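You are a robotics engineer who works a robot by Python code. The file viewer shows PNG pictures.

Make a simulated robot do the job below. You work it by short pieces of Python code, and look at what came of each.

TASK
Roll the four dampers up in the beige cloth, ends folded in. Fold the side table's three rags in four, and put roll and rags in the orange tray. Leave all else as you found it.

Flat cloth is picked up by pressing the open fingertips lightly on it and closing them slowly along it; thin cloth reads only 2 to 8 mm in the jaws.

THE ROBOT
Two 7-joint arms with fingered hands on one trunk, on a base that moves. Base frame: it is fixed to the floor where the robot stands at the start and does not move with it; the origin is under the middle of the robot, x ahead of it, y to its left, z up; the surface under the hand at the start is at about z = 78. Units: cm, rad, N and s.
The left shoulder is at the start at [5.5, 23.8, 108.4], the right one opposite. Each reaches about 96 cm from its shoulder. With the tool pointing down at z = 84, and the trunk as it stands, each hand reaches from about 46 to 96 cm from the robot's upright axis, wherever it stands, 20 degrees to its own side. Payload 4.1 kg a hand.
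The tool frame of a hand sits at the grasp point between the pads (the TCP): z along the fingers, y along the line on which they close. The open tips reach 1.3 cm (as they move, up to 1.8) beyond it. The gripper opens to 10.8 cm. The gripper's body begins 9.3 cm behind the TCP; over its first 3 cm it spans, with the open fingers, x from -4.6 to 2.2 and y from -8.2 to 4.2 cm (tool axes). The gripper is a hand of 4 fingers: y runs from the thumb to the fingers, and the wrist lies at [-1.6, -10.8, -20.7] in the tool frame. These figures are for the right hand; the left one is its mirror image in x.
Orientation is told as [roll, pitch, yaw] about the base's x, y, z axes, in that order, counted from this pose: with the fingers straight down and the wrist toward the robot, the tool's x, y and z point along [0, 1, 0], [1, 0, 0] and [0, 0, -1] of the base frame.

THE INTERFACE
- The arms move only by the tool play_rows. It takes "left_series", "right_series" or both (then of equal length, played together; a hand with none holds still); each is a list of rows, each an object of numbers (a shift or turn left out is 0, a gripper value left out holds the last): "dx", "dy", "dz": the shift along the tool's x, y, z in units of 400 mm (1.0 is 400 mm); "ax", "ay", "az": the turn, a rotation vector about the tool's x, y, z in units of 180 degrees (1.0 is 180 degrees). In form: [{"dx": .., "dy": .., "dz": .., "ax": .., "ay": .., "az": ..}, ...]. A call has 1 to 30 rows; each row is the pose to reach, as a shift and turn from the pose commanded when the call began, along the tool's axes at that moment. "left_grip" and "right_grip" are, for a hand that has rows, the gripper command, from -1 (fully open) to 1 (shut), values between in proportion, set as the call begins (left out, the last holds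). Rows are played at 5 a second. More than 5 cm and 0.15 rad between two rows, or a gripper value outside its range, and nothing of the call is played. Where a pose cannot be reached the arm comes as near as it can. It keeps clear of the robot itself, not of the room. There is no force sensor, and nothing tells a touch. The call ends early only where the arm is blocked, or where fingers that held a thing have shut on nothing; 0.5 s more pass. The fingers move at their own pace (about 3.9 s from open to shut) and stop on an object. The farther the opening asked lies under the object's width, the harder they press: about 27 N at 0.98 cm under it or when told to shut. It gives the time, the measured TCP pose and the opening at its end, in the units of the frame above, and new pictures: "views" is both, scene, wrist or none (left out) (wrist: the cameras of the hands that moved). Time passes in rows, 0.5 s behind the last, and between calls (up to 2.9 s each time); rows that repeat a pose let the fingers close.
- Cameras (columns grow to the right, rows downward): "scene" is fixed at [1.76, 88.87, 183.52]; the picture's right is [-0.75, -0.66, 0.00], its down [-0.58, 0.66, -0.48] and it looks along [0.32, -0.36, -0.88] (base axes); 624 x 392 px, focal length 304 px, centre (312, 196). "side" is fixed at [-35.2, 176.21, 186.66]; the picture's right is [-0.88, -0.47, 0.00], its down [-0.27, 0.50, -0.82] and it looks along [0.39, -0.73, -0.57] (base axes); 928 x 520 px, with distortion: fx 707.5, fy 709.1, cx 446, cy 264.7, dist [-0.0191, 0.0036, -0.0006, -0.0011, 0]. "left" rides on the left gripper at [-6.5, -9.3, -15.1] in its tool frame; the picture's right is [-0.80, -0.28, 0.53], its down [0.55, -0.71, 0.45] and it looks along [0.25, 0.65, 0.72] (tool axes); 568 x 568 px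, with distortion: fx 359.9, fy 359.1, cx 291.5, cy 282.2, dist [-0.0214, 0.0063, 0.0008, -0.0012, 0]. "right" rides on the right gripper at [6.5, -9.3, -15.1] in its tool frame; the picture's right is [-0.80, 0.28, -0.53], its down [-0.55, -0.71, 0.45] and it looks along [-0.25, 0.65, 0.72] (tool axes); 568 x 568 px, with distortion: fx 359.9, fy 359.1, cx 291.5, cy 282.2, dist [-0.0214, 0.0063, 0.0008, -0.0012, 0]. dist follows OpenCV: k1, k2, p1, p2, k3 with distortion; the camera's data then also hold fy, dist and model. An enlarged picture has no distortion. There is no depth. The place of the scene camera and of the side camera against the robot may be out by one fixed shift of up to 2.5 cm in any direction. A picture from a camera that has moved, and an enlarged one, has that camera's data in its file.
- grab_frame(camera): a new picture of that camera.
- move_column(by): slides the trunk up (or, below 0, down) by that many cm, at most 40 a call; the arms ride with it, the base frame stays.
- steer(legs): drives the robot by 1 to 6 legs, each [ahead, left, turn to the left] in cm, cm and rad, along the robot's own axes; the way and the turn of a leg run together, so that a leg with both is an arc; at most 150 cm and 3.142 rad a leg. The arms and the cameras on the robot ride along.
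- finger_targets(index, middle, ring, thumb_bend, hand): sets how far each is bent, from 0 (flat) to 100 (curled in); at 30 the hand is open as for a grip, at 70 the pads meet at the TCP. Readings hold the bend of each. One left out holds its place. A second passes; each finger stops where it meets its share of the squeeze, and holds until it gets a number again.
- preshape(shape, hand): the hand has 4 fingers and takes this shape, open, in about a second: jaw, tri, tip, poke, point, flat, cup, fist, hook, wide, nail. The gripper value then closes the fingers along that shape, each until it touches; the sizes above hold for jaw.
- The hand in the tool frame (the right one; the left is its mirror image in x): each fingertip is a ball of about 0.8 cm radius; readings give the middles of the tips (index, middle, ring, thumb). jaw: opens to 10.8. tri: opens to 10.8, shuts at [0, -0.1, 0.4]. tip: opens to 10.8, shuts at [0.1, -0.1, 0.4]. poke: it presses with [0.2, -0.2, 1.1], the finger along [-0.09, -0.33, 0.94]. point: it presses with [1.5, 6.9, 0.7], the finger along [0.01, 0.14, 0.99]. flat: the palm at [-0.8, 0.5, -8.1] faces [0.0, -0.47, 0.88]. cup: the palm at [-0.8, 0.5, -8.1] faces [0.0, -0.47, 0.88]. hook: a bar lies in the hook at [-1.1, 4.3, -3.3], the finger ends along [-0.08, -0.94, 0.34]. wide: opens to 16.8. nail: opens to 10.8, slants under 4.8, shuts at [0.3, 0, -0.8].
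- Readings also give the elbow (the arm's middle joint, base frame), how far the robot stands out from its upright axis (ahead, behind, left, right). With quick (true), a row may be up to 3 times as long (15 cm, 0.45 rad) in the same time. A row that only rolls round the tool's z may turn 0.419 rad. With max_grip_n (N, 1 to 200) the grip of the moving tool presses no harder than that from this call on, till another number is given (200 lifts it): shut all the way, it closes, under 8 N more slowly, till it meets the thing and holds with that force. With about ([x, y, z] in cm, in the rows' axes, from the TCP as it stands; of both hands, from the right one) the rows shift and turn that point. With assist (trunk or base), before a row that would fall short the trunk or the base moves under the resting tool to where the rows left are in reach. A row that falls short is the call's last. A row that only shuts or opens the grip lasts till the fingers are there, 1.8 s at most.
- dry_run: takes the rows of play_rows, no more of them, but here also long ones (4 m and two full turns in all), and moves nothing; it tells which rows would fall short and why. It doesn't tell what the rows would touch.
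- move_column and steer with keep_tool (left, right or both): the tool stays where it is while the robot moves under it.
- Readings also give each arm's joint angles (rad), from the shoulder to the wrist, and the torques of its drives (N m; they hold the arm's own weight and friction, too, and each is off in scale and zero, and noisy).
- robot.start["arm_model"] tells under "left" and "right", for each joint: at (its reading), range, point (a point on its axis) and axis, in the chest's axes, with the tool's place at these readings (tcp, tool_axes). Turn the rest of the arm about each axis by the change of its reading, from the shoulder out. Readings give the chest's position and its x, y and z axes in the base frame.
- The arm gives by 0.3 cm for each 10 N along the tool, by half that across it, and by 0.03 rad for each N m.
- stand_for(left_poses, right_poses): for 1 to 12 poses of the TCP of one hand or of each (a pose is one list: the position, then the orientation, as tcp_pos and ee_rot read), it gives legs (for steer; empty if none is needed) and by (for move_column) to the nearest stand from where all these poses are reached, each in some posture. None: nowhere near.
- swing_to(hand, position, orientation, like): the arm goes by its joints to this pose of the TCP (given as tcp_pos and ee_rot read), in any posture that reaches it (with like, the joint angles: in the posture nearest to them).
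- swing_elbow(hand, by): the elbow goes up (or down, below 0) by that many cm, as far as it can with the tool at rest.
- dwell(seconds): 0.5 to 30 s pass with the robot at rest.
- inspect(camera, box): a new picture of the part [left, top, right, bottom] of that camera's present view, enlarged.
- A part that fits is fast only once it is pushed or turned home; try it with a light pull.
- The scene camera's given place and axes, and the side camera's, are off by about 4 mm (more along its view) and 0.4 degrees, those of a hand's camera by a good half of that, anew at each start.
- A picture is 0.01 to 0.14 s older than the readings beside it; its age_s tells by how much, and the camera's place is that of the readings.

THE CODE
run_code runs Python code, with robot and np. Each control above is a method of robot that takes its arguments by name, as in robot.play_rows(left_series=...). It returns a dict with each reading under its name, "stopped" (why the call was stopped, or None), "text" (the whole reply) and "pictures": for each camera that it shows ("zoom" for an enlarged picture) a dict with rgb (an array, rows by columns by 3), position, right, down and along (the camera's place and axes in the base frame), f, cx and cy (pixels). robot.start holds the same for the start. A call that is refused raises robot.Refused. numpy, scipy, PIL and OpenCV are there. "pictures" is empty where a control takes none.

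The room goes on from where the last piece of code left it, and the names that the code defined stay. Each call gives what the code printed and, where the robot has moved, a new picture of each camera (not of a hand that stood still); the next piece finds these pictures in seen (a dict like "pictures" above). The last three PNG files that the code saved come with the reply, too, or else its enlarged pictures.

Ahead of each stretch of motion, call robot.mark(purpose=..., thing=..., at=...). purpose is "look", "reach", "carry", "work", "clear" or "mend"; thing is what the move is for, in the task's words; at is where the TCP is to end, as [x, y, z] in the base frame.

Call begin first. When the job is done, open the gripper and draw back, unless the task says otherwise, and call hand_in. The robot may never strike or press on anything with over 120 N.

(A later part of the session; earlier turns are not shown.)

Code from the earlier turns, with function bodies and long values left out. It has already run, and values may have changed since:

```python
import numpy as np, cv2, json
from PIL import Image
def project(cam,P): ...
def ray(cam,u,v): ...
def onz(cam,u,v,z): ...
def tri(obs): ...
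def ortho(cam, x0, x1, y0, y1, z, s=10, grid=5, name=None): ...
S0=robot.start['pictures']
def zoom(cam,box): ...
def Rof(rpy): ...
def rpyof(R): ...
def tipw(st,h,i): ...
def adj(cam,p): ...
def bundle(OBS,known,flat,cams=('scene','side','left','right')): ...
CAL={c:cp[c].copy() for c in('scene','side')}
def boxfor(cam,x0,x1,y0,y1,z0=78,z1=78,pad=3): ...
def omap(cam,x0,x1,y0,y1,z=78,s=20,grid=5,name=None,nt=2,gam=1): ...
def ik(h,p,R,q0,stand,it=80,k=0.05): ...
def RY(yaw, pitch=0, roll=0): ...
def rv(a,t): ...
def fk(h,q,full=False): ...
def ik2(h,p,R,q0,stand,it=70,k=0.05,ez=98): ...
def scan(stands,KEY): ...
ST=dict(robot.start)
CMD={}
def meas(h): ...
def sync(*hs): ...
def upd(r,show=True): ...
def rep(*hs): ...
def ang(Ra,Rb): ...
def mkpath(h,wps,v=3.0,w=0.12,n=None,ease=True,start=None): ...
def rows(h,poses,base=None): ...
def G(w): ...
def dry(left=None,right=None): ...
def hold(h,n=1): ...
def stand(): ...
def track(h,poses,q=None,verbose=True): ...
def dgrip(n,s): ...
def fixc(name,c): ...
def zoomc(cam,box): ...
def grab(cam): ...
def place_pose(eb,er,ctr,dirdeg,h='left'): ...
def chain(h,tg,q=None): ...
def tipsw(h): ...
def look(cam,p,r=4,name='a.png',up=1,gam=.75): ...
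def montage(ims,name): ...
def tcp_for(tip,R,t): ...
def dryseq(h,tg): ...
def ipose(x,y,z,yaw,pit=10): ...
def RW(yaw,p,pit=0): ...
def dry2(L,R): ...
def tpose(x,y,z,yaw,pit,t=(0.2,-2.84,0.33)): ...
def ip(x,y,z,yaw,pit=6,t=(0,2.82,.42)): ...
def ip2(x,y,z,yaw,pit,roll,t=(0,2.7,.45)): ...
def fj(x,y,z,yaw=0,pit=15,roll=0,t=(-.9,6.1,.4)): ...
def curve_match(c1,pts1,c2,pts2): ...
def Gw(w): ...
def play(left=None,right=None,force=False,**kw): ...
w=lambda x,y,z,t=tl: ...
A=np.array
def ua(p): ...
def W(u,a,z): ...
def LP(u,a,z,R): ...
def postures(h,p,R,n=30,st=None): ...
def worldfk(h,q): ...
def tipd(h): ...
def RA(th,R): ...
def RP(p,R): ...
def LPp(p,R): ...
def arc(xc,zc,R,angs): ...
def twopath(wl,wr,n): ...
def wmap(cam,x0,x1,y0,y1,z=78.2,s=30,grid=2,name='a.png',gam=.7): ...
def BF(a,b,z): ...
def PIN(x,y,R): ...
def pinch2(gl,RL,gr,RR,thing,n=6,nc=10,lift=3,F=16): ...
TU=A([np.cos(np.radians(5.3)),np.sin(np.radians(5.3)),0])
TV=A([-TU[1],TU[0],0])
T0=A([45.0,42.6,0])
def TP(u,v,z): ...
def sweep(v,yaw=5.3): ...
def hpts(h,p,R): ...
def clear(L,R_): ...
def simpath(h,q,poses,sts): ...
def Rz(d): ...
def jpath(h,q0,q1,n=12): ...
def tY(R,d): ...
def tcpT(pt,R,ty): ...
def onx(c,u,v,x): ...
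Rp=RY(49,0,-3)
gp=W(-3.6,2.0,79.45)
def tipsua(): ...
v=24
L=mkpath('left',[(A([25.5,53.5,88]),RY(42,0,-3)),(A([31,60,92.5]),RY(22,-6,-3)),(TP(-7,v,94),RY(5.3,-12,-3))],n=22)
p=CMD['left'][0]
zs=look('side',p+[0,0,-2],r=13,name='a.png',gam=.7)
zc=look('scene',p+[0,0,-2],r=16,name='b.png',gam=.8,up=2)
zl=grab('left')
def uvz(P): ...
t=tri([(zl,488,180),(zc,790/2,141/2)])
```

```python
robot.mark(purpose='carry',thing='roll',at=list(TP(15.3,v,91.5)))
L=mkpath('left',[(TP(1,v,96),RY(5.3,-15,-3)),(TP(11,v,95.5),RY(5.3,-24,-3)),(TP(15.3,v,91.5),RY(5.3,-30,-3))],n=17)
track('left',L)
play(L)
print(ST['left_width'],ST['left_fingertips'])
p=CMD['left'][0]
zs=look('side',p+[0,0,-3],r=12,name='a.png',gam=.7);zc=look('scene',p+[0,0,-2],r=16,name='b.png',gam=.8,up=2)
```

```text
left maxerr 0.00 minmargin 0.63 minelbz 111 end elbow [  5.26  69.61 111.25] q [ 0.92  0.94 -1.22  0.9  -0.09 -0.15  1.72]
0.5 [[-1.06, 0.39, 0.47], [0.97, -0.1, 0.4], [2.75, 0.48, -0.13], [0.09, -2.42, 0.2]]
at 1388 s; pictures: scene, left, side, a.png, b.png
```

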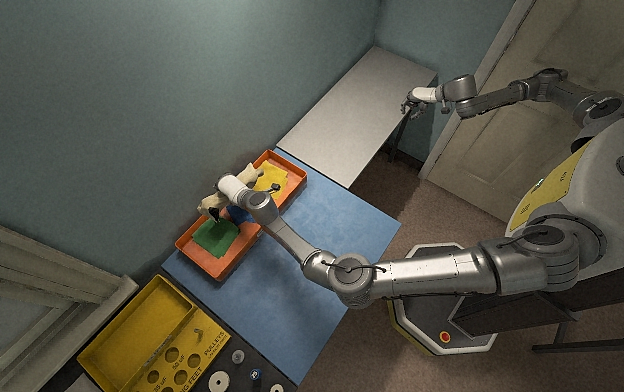

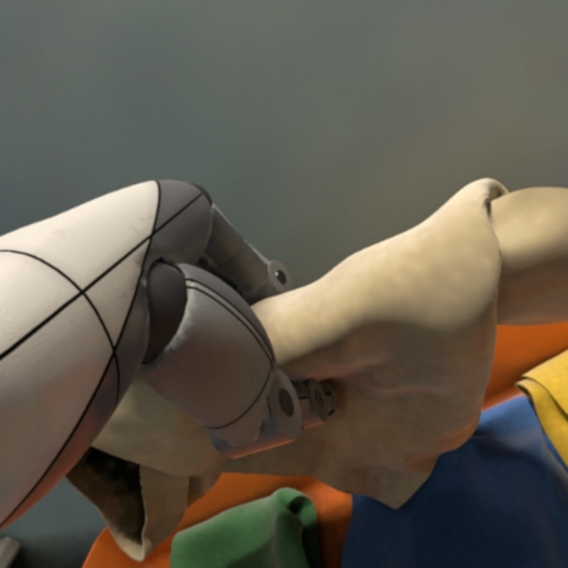

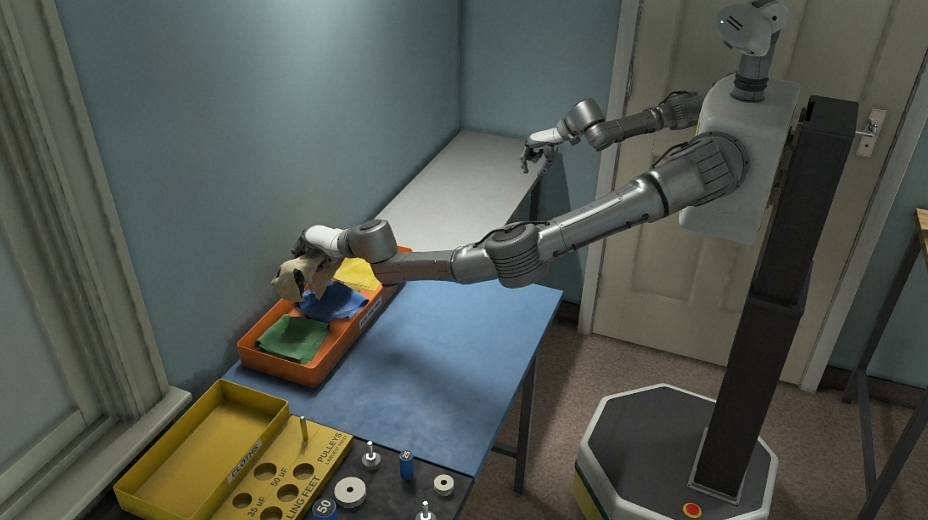

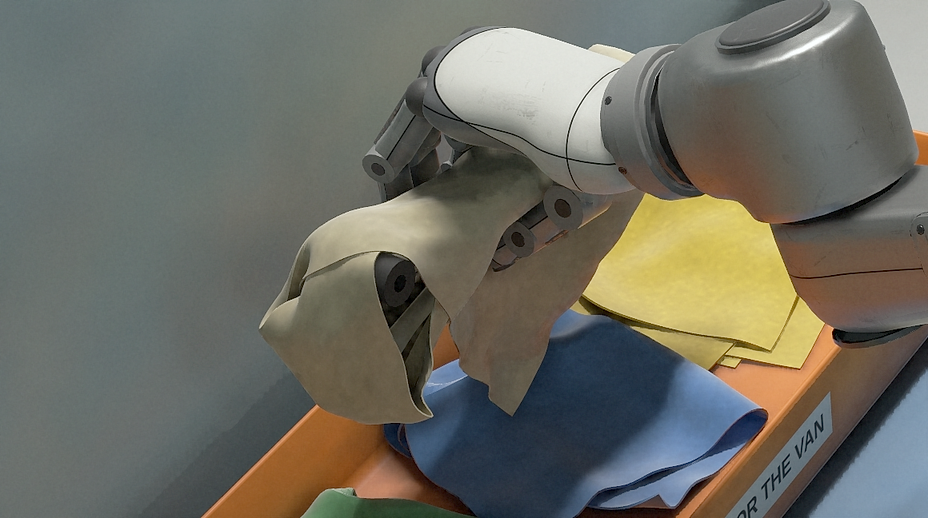

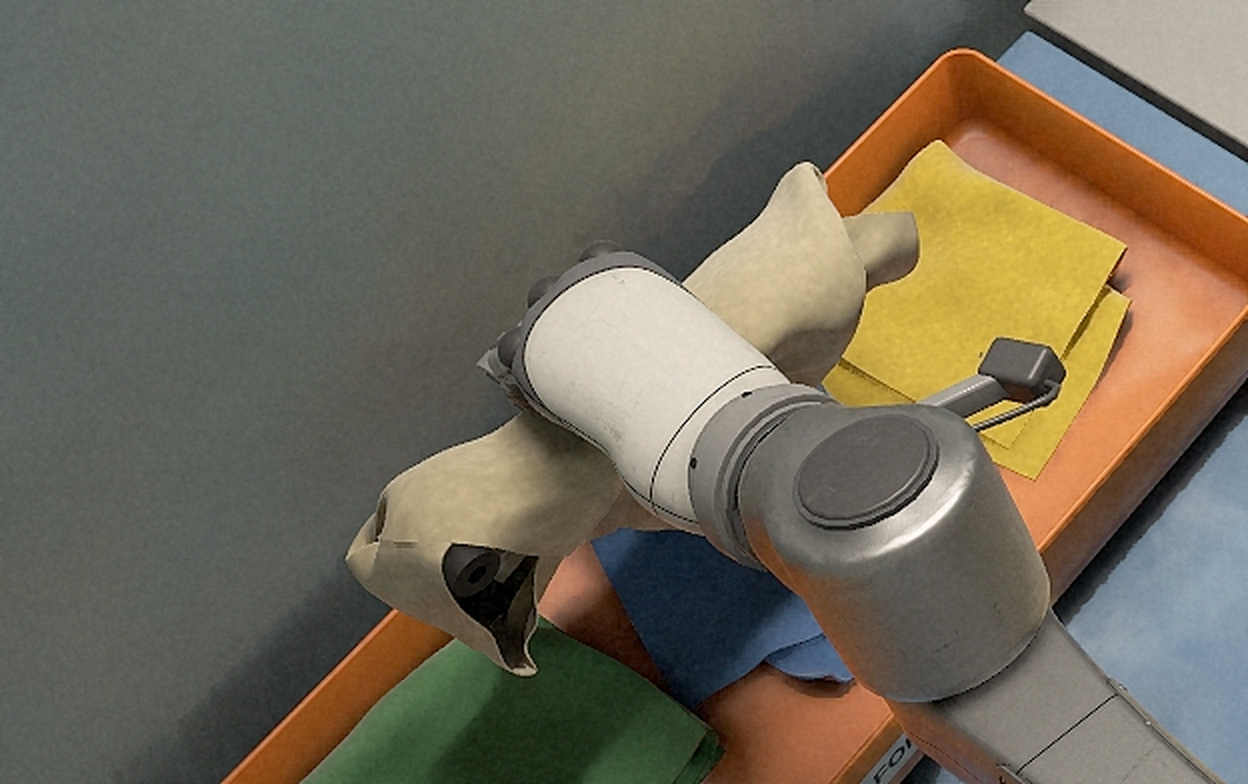

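```python
robot.mark(purpose='carry',thing='roll',at=list(TP(7.9,v,80.4)))
L=mkpath('left',[(TP(14.0,v,89.3),RY(5.3,-29,-3)),(TP(11.6,v,86.2),RY(5.3,-22,-3)),(TP(9.8,v,83.6),RY(5.3,-13,-3))],n=12)
play(L)
print(ST['left_width'],ST['left_fingertips'])
p=CMD['left'][0]
zs=look('side',p+[0,0,0],r=11,name='a.png',gam=.7);zc=look('scene',p+[0,0,0],r=16,name='b.png',gam=.8,up=2)
```

```text
0.5 [[-1.04, 0.48, 0.46], [0.97, -0.1, 0.4], [2.75, 0.48, -0.13], [0.09, -2.42, 0.2]]
at 1391 s; pictures: scene, left, side, a.png, b.png
```

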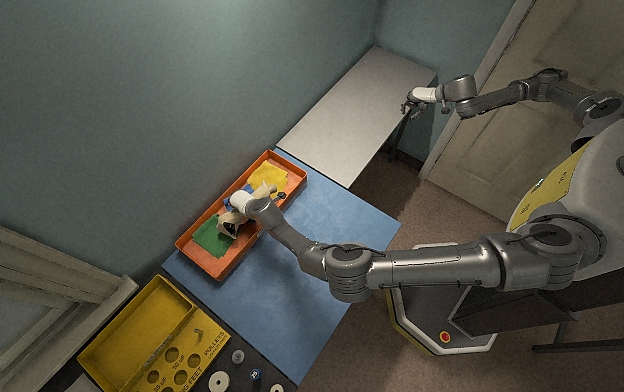

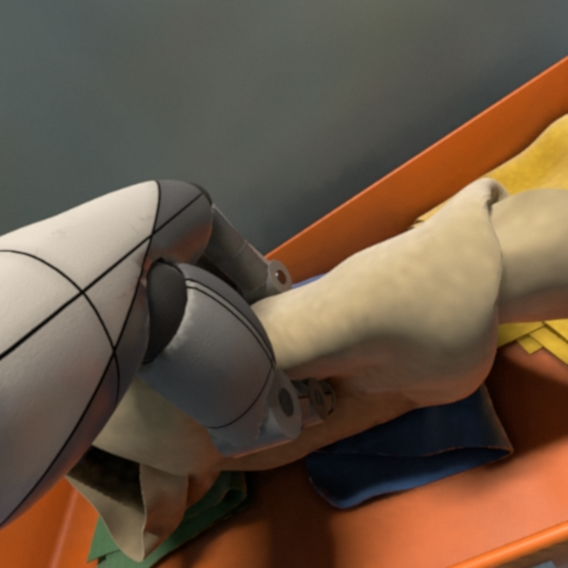

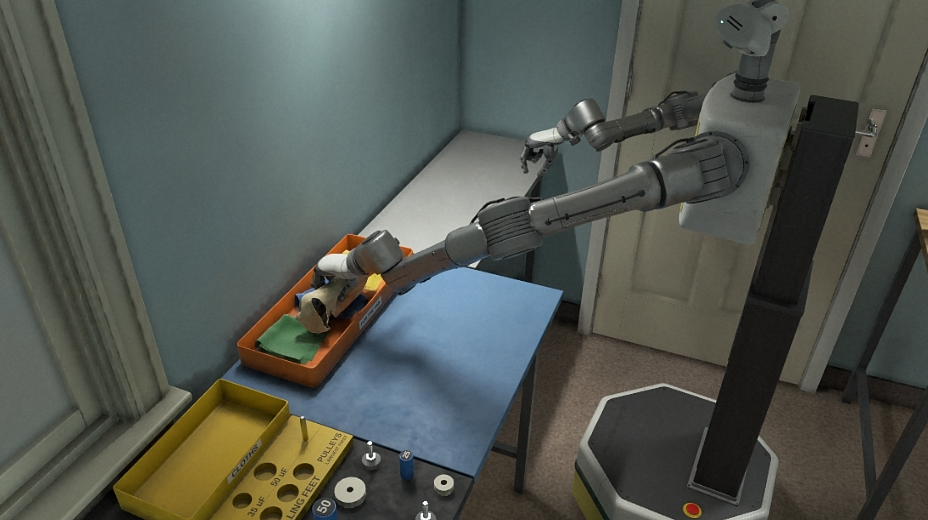

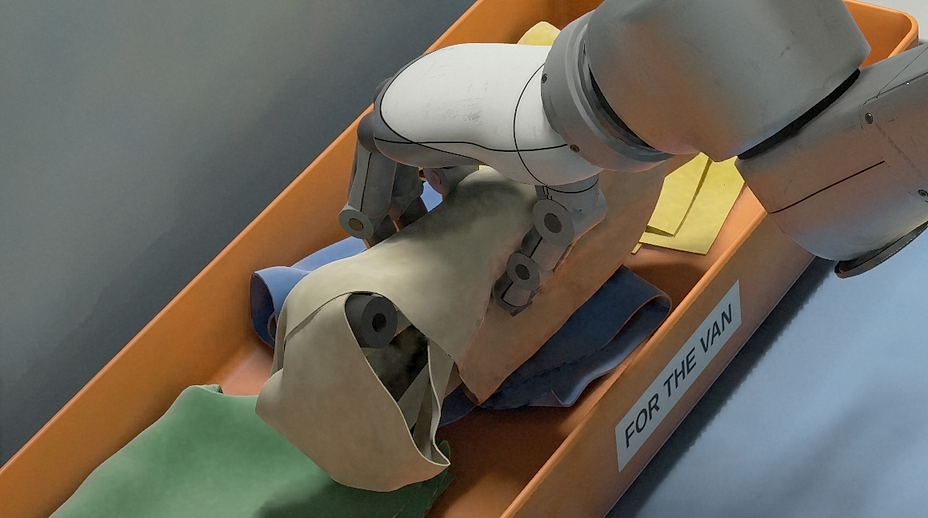

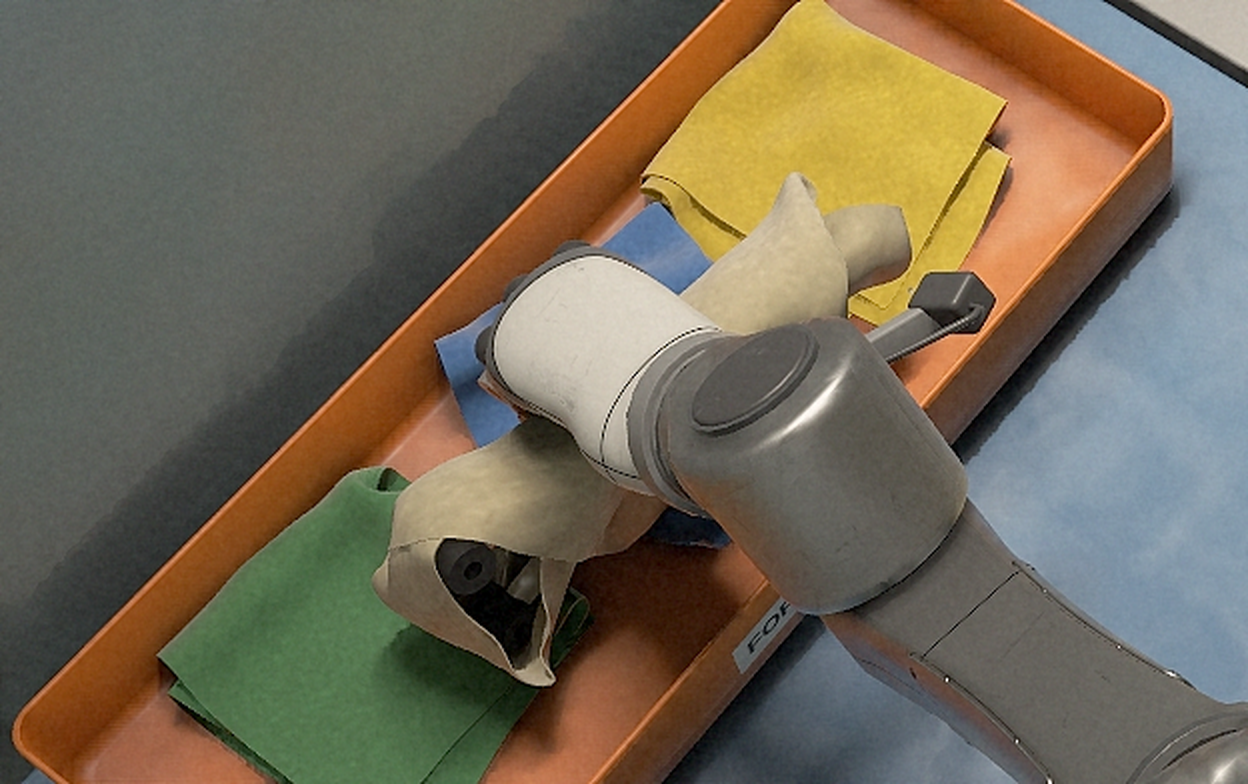

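```python
L=mkpath('left',[(TP(8.4,v,81.8),RY(5.3,-8,-3)),(TP(7.6,v,80.4),RY(5.3,-4,-3))],n=8)
play(L)
print(ST['left_width'],ST['left_fingertips'],ST['left_joint torques'],uvz(meas('left')[0]))
p=CMD['left'][0]
zs=look('side',p+[0,3,1],r=10,name='a.png',gam=.7);zc=look('scene',p+[0,0,0],r=16,name='b.png',gam=.8,up=2)
```

```text
0.28 [[-0.9, 0.22, 0.43], [0.97, 0.04, 0.39], [2.75, 0.48, -0.13], [0.23, -2.49, 0.31]] [8.95, 4.55, 0.37, 1.29, -0.32, 0.32, -0.11] [ 7.8 24.  81.6]
at 1393 s; pictures: scene, left, side, a.png, b.png
```

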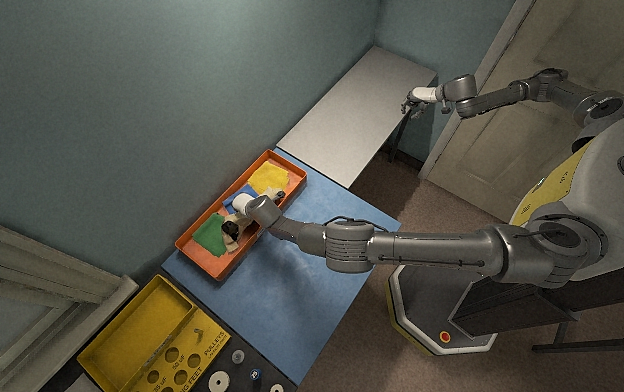

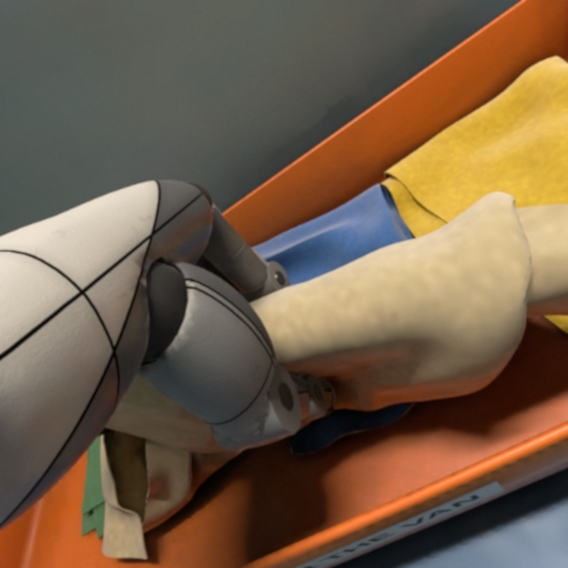

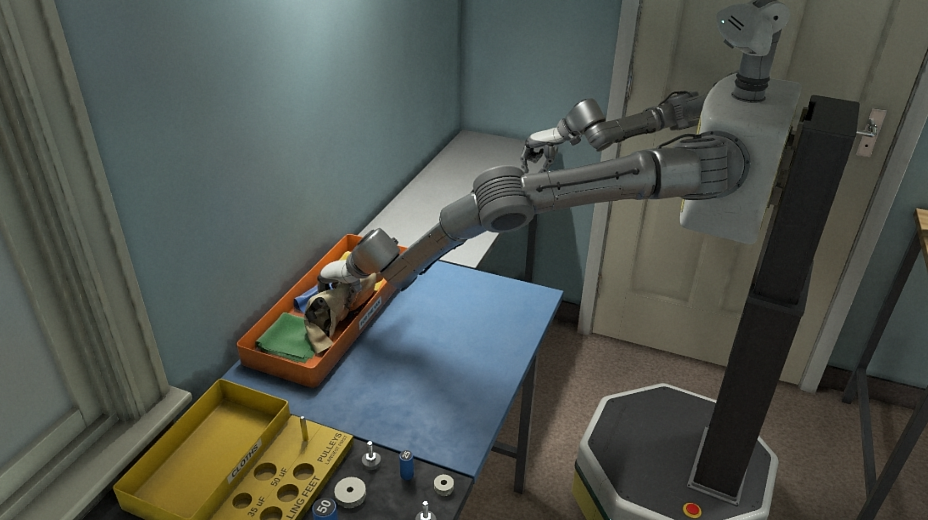

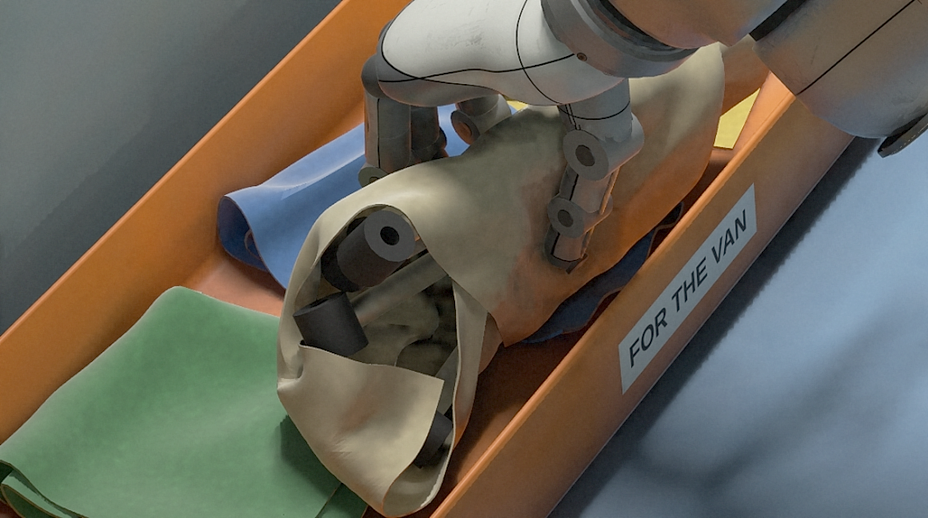

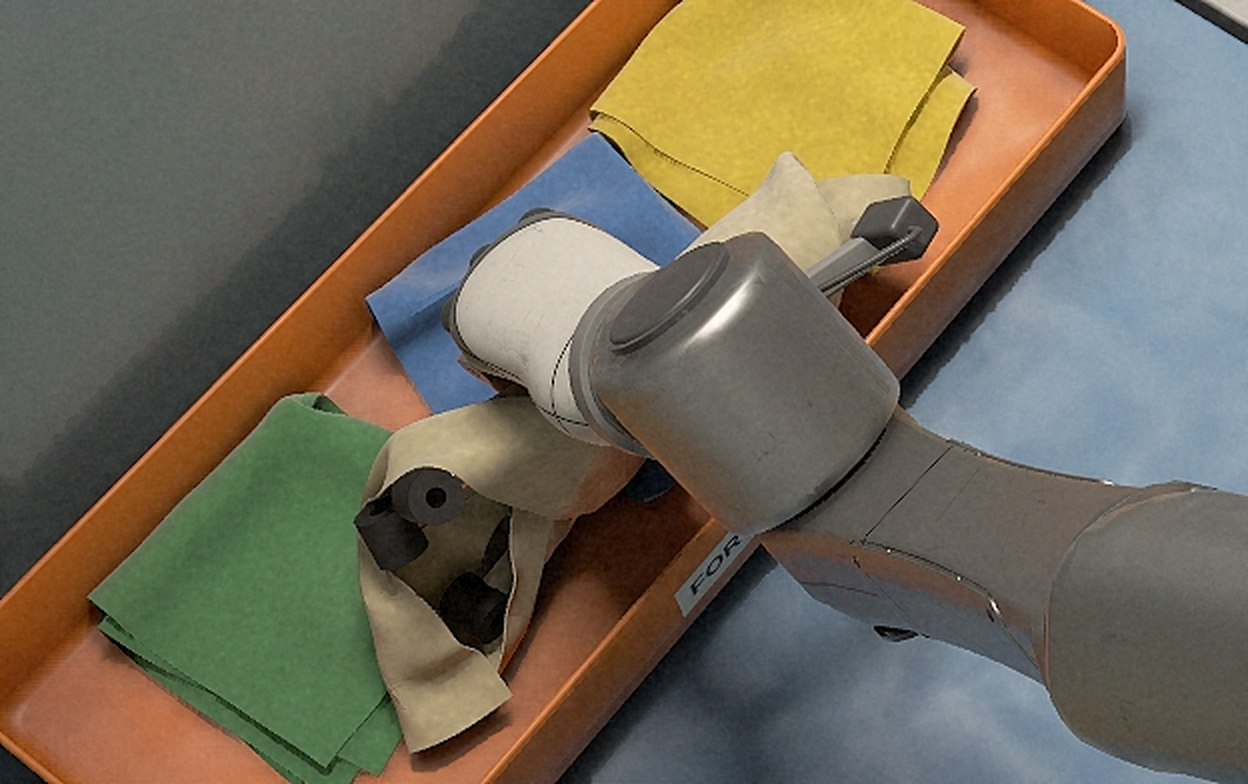

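```python
robot.mark(purpose='clear',thing='roll',at=list(TP(7.8,v,81.4)))
Rr0=RY(5.3,-3,-3)
play(mkpath('left',[(TP(7.8,v,81.5),Rr0)],n=3)+[(TP(7.8,v,81.5),Rr0)]*2,lw=2.2)
print(ST['left_width'],uvz(meas('left')[0]))
play(mkpath('left',[(TP(7.8,v,81.1),Rr0)],n=4),lw=4.2)
print(ST['left_width'],uvz(meas('left')[0]))
zs=look('side',p+[0,3,1],r=10,name='a.png',gam=.7)
play(hold('left',4),lw=6.5)
print(ST['left_width'],uvz(meas('left')[0]),ST['left_fingertips'])
zs=look('side',p+[0,3,1],r=10,name='b.png',gam=.7);zc=look('scene',p+[0,0,0],r=16,name='c.png',gam=.8,up=2)
```

```text
2.5 [ 7.8 24.  81.5]
4.25 [ 7.8 24.  81.1]
6.55 [ 7.8 24.1 81.1] [[-0.79, 3.98, 0.37], [1.02, 3.97, 0.34], [2.7, 4.14, 0.13], [0.38, -4.05, 0.37]]
at 1399 s; pictures: scene, left, side, a.png, b.png, c.png
```

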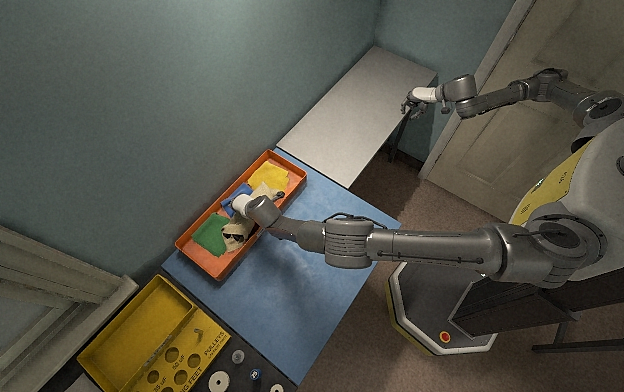

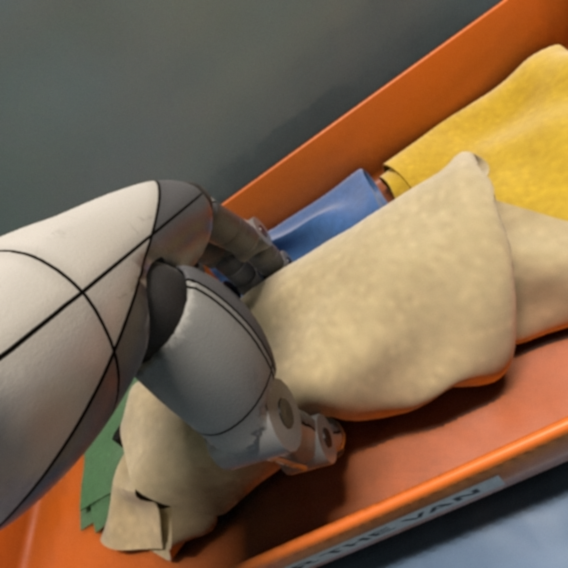

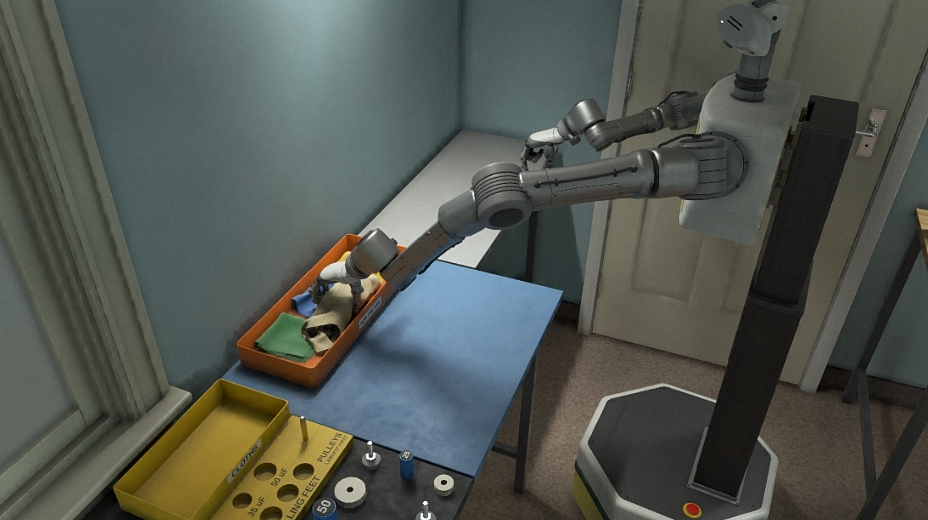

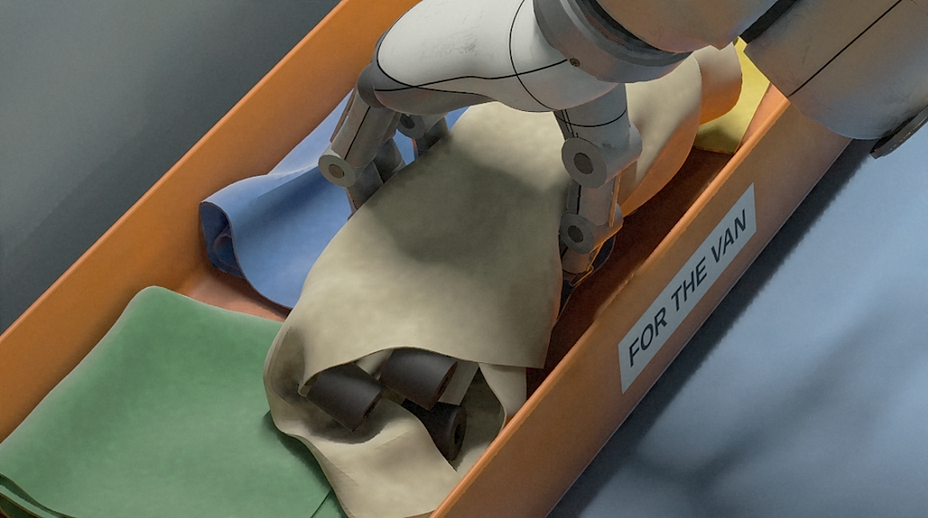

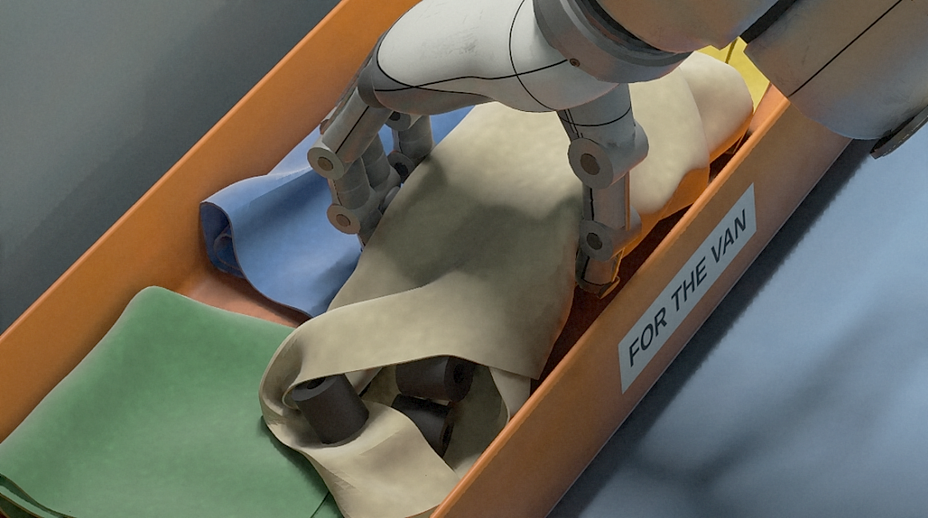

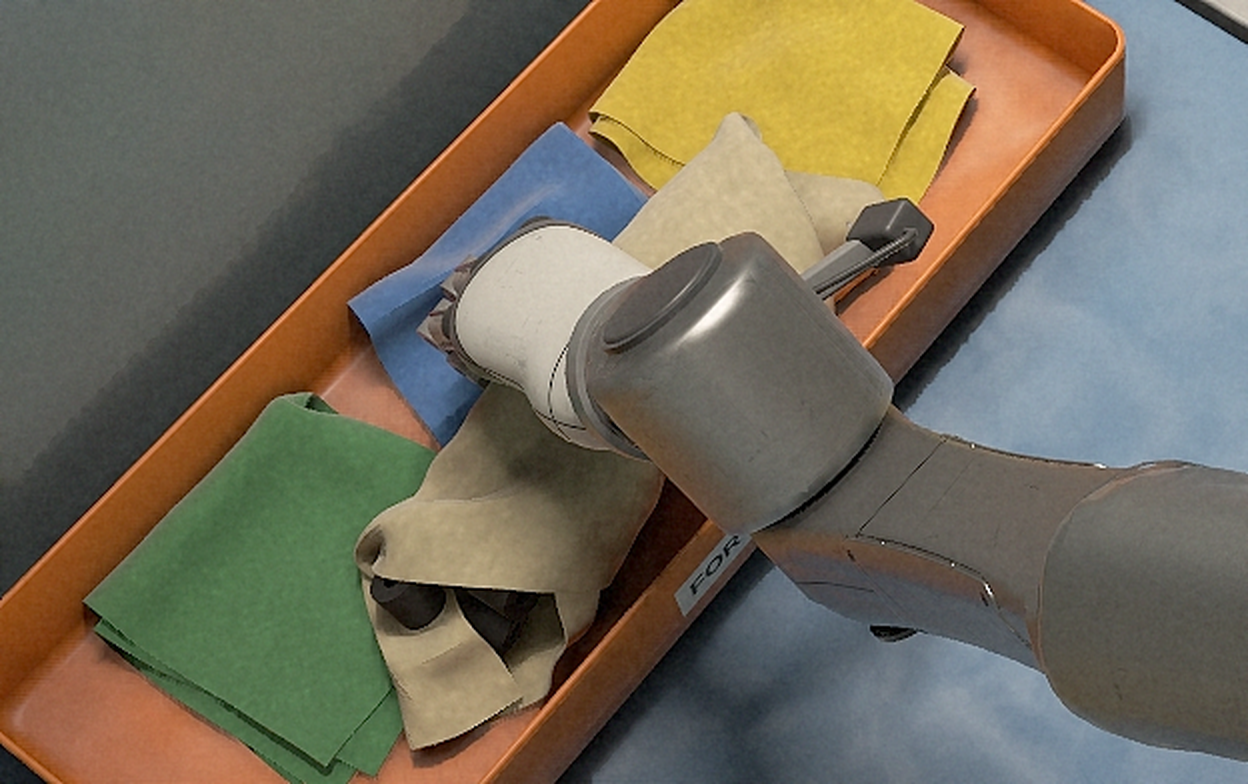

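```python
robot.mark(purpose='clear',thing='roll',at=list(TP(5,30,95)))
L=mkpath('left',[(TP(8,v,87),RY(5.3,-3,-3)),(TP(6,v+1,92),RY(8,-3)),(TP(1,28,96),RY(15,-3))],n=14)
play(L,lw=7.3)
def tmap(cam,u0,u1,v0,v1,z,s,name,gam=.7):
    # ortho map in base axes around tray-frame box
    P=np.array([TP(u,v_,z) for u in(u0,u1) for v_ in (v0,v1)])
    return omap(cam,P[:,0].min(),P[:,0].max(),P[:,1].min(),P[:,1].max(),z=z,s=s,name=name,gam=gam)
tmap('scene',-1,20,0,50,80,19,'a.png')
zs=look('side',TP(6,35,80),r=6,name='b.png',gam=.55);zc=look('scene',TP(6,35,80),r=7,name='c.png',gam=.55,up=2)
```

```text
at 1403 s; pictures: scene, left, side, a.png, b.png, c.png
```

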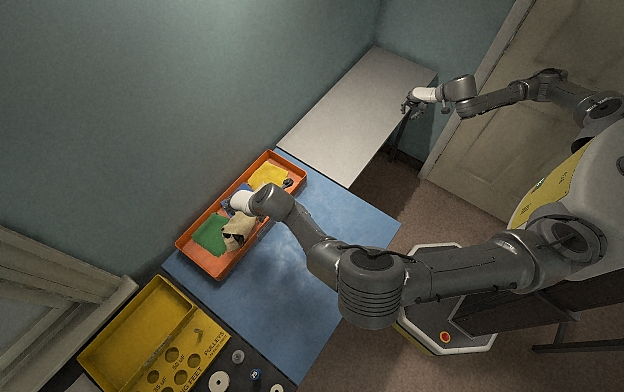

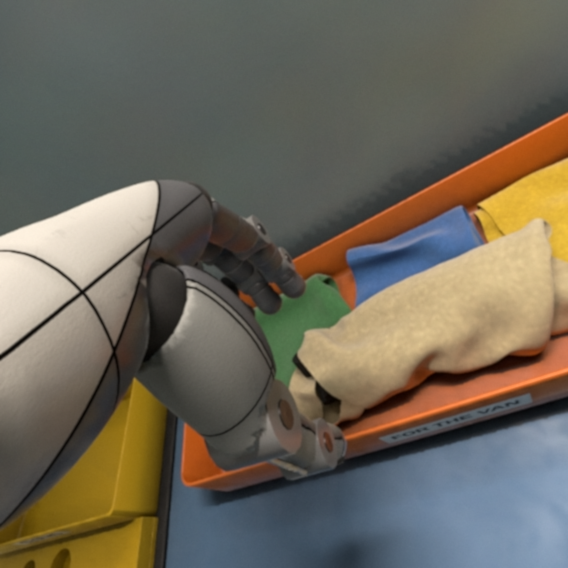

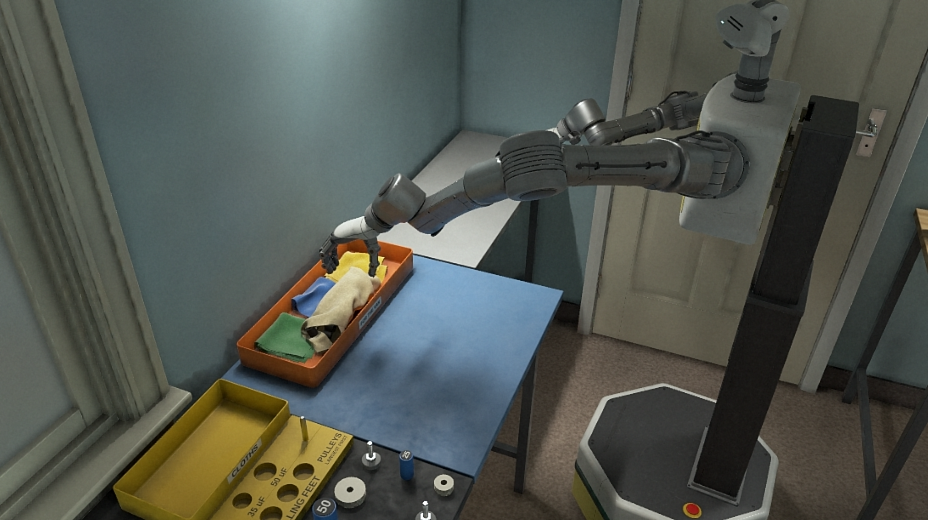

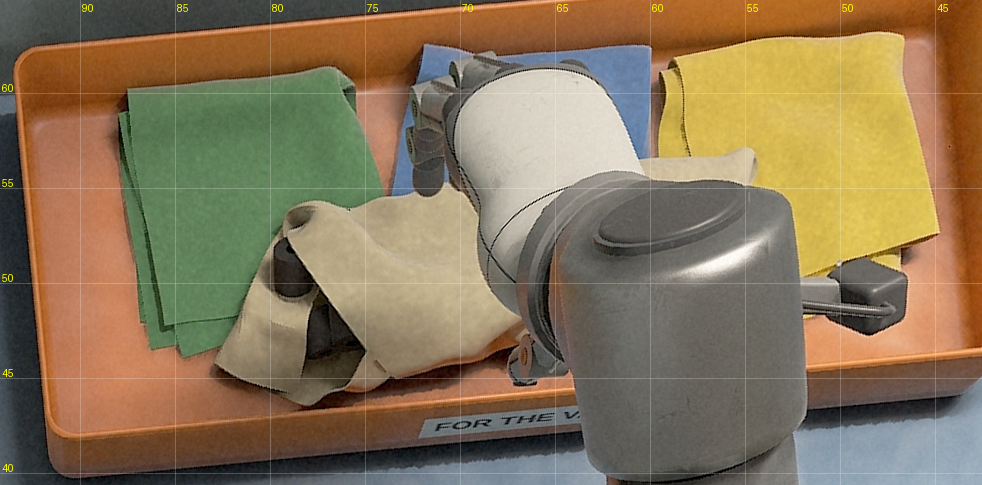

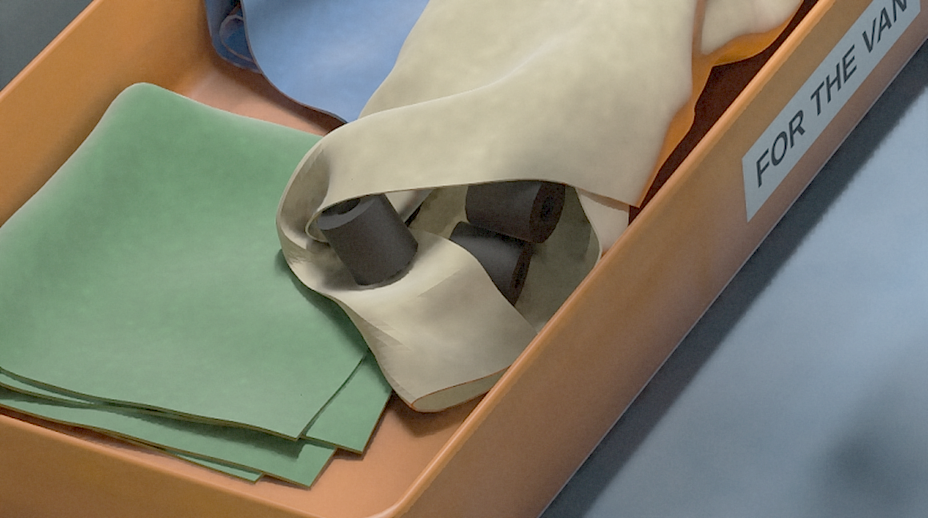

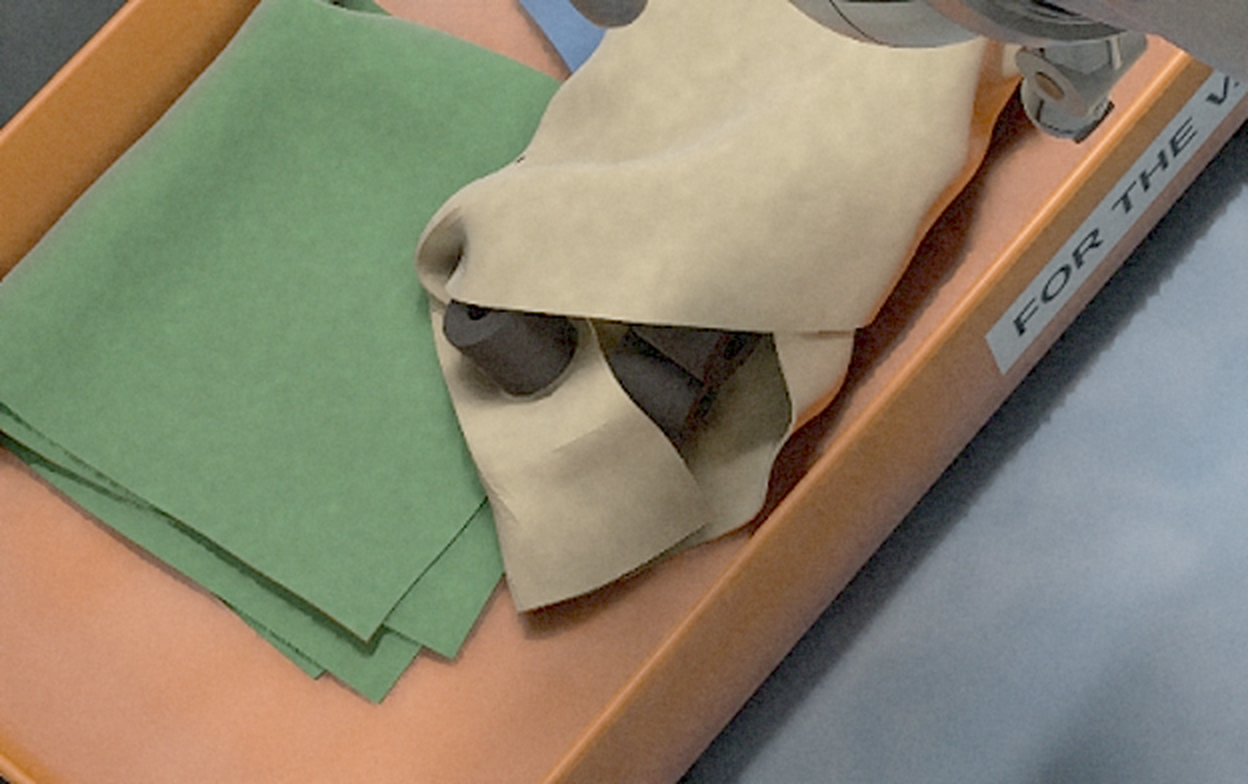

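```python
robot.mark(purpose='look',thing='roll',at=[42,30,97])
R_=mkpath('right',[(A([36,14,96]),RY(45,-8)),(A([42,30,97]),RY(72,-12))],n=18)
L=mkpath('left',[(TP(0,34,97),RY(15,-3))],n=18)
print(clear(L,R_),dry2(L,R_));track('right',R_);track('left',L)
```

```text
(np.float64(35.1), 17) every row is in reach
right maxerr 0.00 minmargin 0.33 minelbz 105 end elbow [ 15.46  -9.78 113.9 ] q [ 1.23  0.47 -1.06  1.4   1.44 -0.82 -0.22]
left maxerr 0.00 minmargin 0.37 minelbz 132 end elbow [ -0.33  75.26 133.24] q [ 1.61  1.38 -2.2   1.55  1.03 -0.39  1.29]
at 1403 s; pictures: scene, side
```

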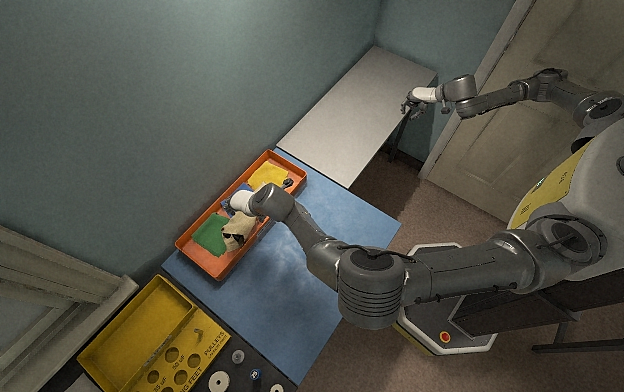

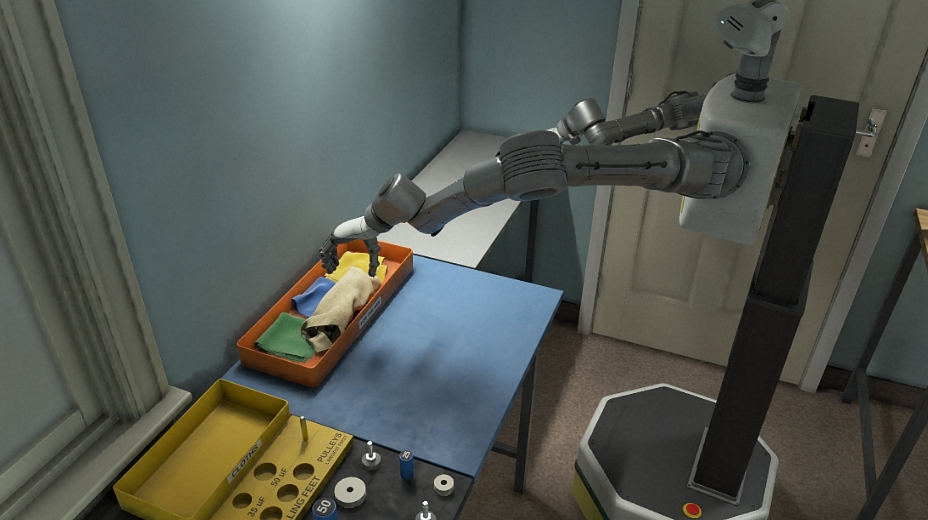

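```python
for stn in [(-19,58,0.0,122.5),(-19,62,0.0,122.5),(-19,58,0.15,122.5)]:
    s0=stand();sts=[tuple(A(s0)+(A(stn)-A(s0))*t) for t in np.linspace(0,1,14)]
    q1,el=simpath('left',A(ST['left_joint angles']),[CMD['left']]*14,sts);print(stn,'keep',el[:,3].max().round(2),el[:,4].min().round(2),q1)
    for R in (RY(-85,0),RY(-85,-35),RY(-85,-55)):
        P=mkpath('left',[(A([48,84,92]),R),(A([50,82,81.5]),R),(A([50,76,81.5]),R)],v=2.5)
        q2,el=simpath('left',q1,P,[stn]*len(P));print('   ',el[:,3].max().round(2),el[:,4].min().round(2),el[-1,:3].round(0),q2)
cs=adj(S0['side'],CAL['side'])
print(onz(cs,519,490,0), onz(cs,529,350,0))
look('side',[55,105,90],r=30,name='a.png',gam=.7)
```

```text
(-19, 58, 0.0, 122.5) keep 0.0 0.36 [ 1.66  0.88 -1.95  2.15  0.74 -1.26  2.17]
    1.42 0.02 [ 26.  94. 124.] [ 1.52  0.69 -2.46  1.16  0.38  0.69  1.02]
    0.0 0.34 [ 19.  98. 105.] [ 0.9   0.66 -1.36  0.64 -0.17  1.23  1.05]
    13.67 0.02 [18. 89. 99.] [ 0.91  0.35 -2.55  0.09  1.44  1.76  0.87]
(-19, 62, 0.0, 122.5) keep 0.0 0.4 [ 1.67  0.78 -1.92  2.11  0.79 -1.3   2.2 ]
    1.16 0.02 [ 27.  96. 125.] [ 1.55  0.63 -2.46  1.18  0.42  0.64  1.03]
    0.0 0.35 [ 19. 102. 105.] [ 0.9   0.64 -1.34  0.72 -0.2   1.14  1.08]
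    5.04 0.02 [ 21.  93. 103.] [ 1.02  0.39 -2.55  0.37  1.31  1.66  0.72]
(-19, 58, 0.15, 122.5) keep 0.0 0.43 [ 1.69  0.69 -1.91  2.02  0.78 -1.21  2.1 ]
    1.06 0.02 [ 23.  92. 122.] [ 1.53  0.44 -2.51  0.93  0.43  0.82  1.07]
    8.28 0.02 [ 18.  91. 105.] [ 1.12  0.3  -2.51  0.23  0.91  1.47  0.92]
    15.2 0.02 [ 19.  92. 106.] [ 1.13  0.33 -2.55  0.48  1.35  1.7   0.68]
[11.66 36.56  0.  ] [ 34.79 -26.77   0.  ]
at 1403 s; pictures: a.png
```

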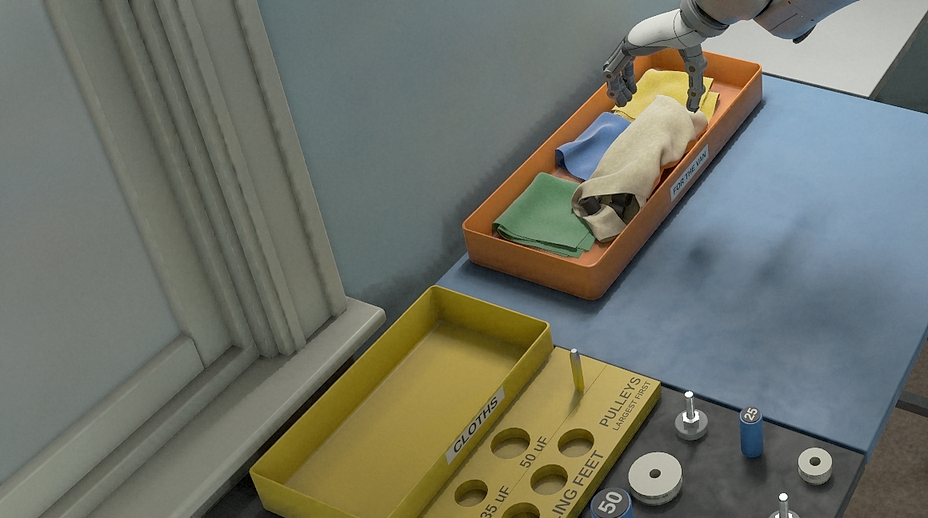

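```python
zs=look('side',TP(6,35,80),r=6,name='b.png',gam=.55);zc=look('scene',TP(6,35,80),r=7,name='c.png',gam=.55,up=2)
def T2(n,a,b):
    t=tri([(zs,*a),(zc,b[0]/2,b[1]/2)]);print(n,t[0],uvz(t[0]),t[1])
T2('D1 top hole',(343,207),(475,313))
T2('D1 bottom',(378,284),(535,395))
T2('D1 mid',(367,243),(512,348))
T2('D2 face',(520,272),(703,400))
T2('D3 face',(548,210),(733,350))
T2('fold corner',(412,407),(519,611))
T2('flap edge top',(440,233),(592,322))
T2('outer edge near',(641,207),(868,325))
T2('outer edge far',(320,210),(455,300))
T2('far ear',(277,210),(416,260))
T2('base edge',(598,245),(790,420))
T2('base edge top',(572,187),(775,335))
print('outer edge');curve_match(zs,[(360,196),(420,188),(480,181),(540,180),(600,195)],zc,[(455/2,300/2),(520/2,310/2),(600/2,319/2),(700/2,327/2),(790/2,331/2),(868/2,325/2)])
print('flap edge');curve_match(zs,[(450,238),(480,265),(510,302),(535,332)],zc,[(590/2,318/2),(605/2,360/2),(635/2,405/2),(680/2,450/2),(700/2,490/2),(708/2,524/2)])
print('fold');curve_match(zs,[(290,275),(330,297),(360,330),(385,370)],zc,[(430/2,300/2),(440/2,370/2),(470/2,450/2),(495/2,520/2),(519/2,611/2)])
```

```text
D1 top hole [50.88 79.2  81.84] [ 9.2 35.9 81.8] [0.04 0.04]
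D1 bottom [49.61 79.44 79.6 ] [ 8.  36.3 79.6] [0.16 0.16]
D1 mid [50.23 79.11 80.68] [ 8.6 35.9 80.7] [0.06 0.06]
D2 face [46.59 76.98 79.5 ] [ 4.8 34.1 79.5] [0. 0.]
D3 face [46.19 75.94 81.23] [ 4.3 33.1 81.2] [0.02 0.02]
fold corner [46.09 82.89 79.16] [ 4.8 40.  79.2] [0.02 0.02]
flap edge top [49.26 77.4  80.31] [ 7.5 34.3 80.3] [0.2 0.2]
outer edge near [44.88 73.38 80.01] [ 2.7 30.7 80. ] [0.05 0.05]
outer edge far [51.67 79.27 81.45] [10.  35.9 81.5] [0.07 0.07]
far ear [53.43 79.14 80.67] [11.8 35.6 80.7] [0.06 0.06]
base edge [44.25 76.18 80.85] [ 2.4 33.5 80.9] [0.03 0.03]
base edge top [45.69 75.19 81.68] [ 3.7 32.4 81.7] [0.11 0.11]
outer edge
[50.54 78.84 82.13] [0.02 0.02]
[49.07 78.   82.41] [0.03 0.03]
[47.66 77.04 82.53] [0.03 0.03]
[46.36 75.91 82.25] [0. 0.]
[45.39 74.49 81.04] [0.01 0.01]
flap edge
[48.19 77.96 80.86] [0. 0.]
[47.03 78.16 80.47] [0. 0.]
[46.18 78.08 79.38] [0.02 0.02]
[45.01 78.52 79.06] [0.01 0.01]
fold
[52.91 79.64 78.84] [0.01 0.01]
[50.41 80.82 79.89] [0.01 0.01]
[48.86 81.47 79.78] [0.01 0.01]
[47.52 82.15 79.36] [0.02 0.02]
at 1403 s; pictures: b.png, c.png
```

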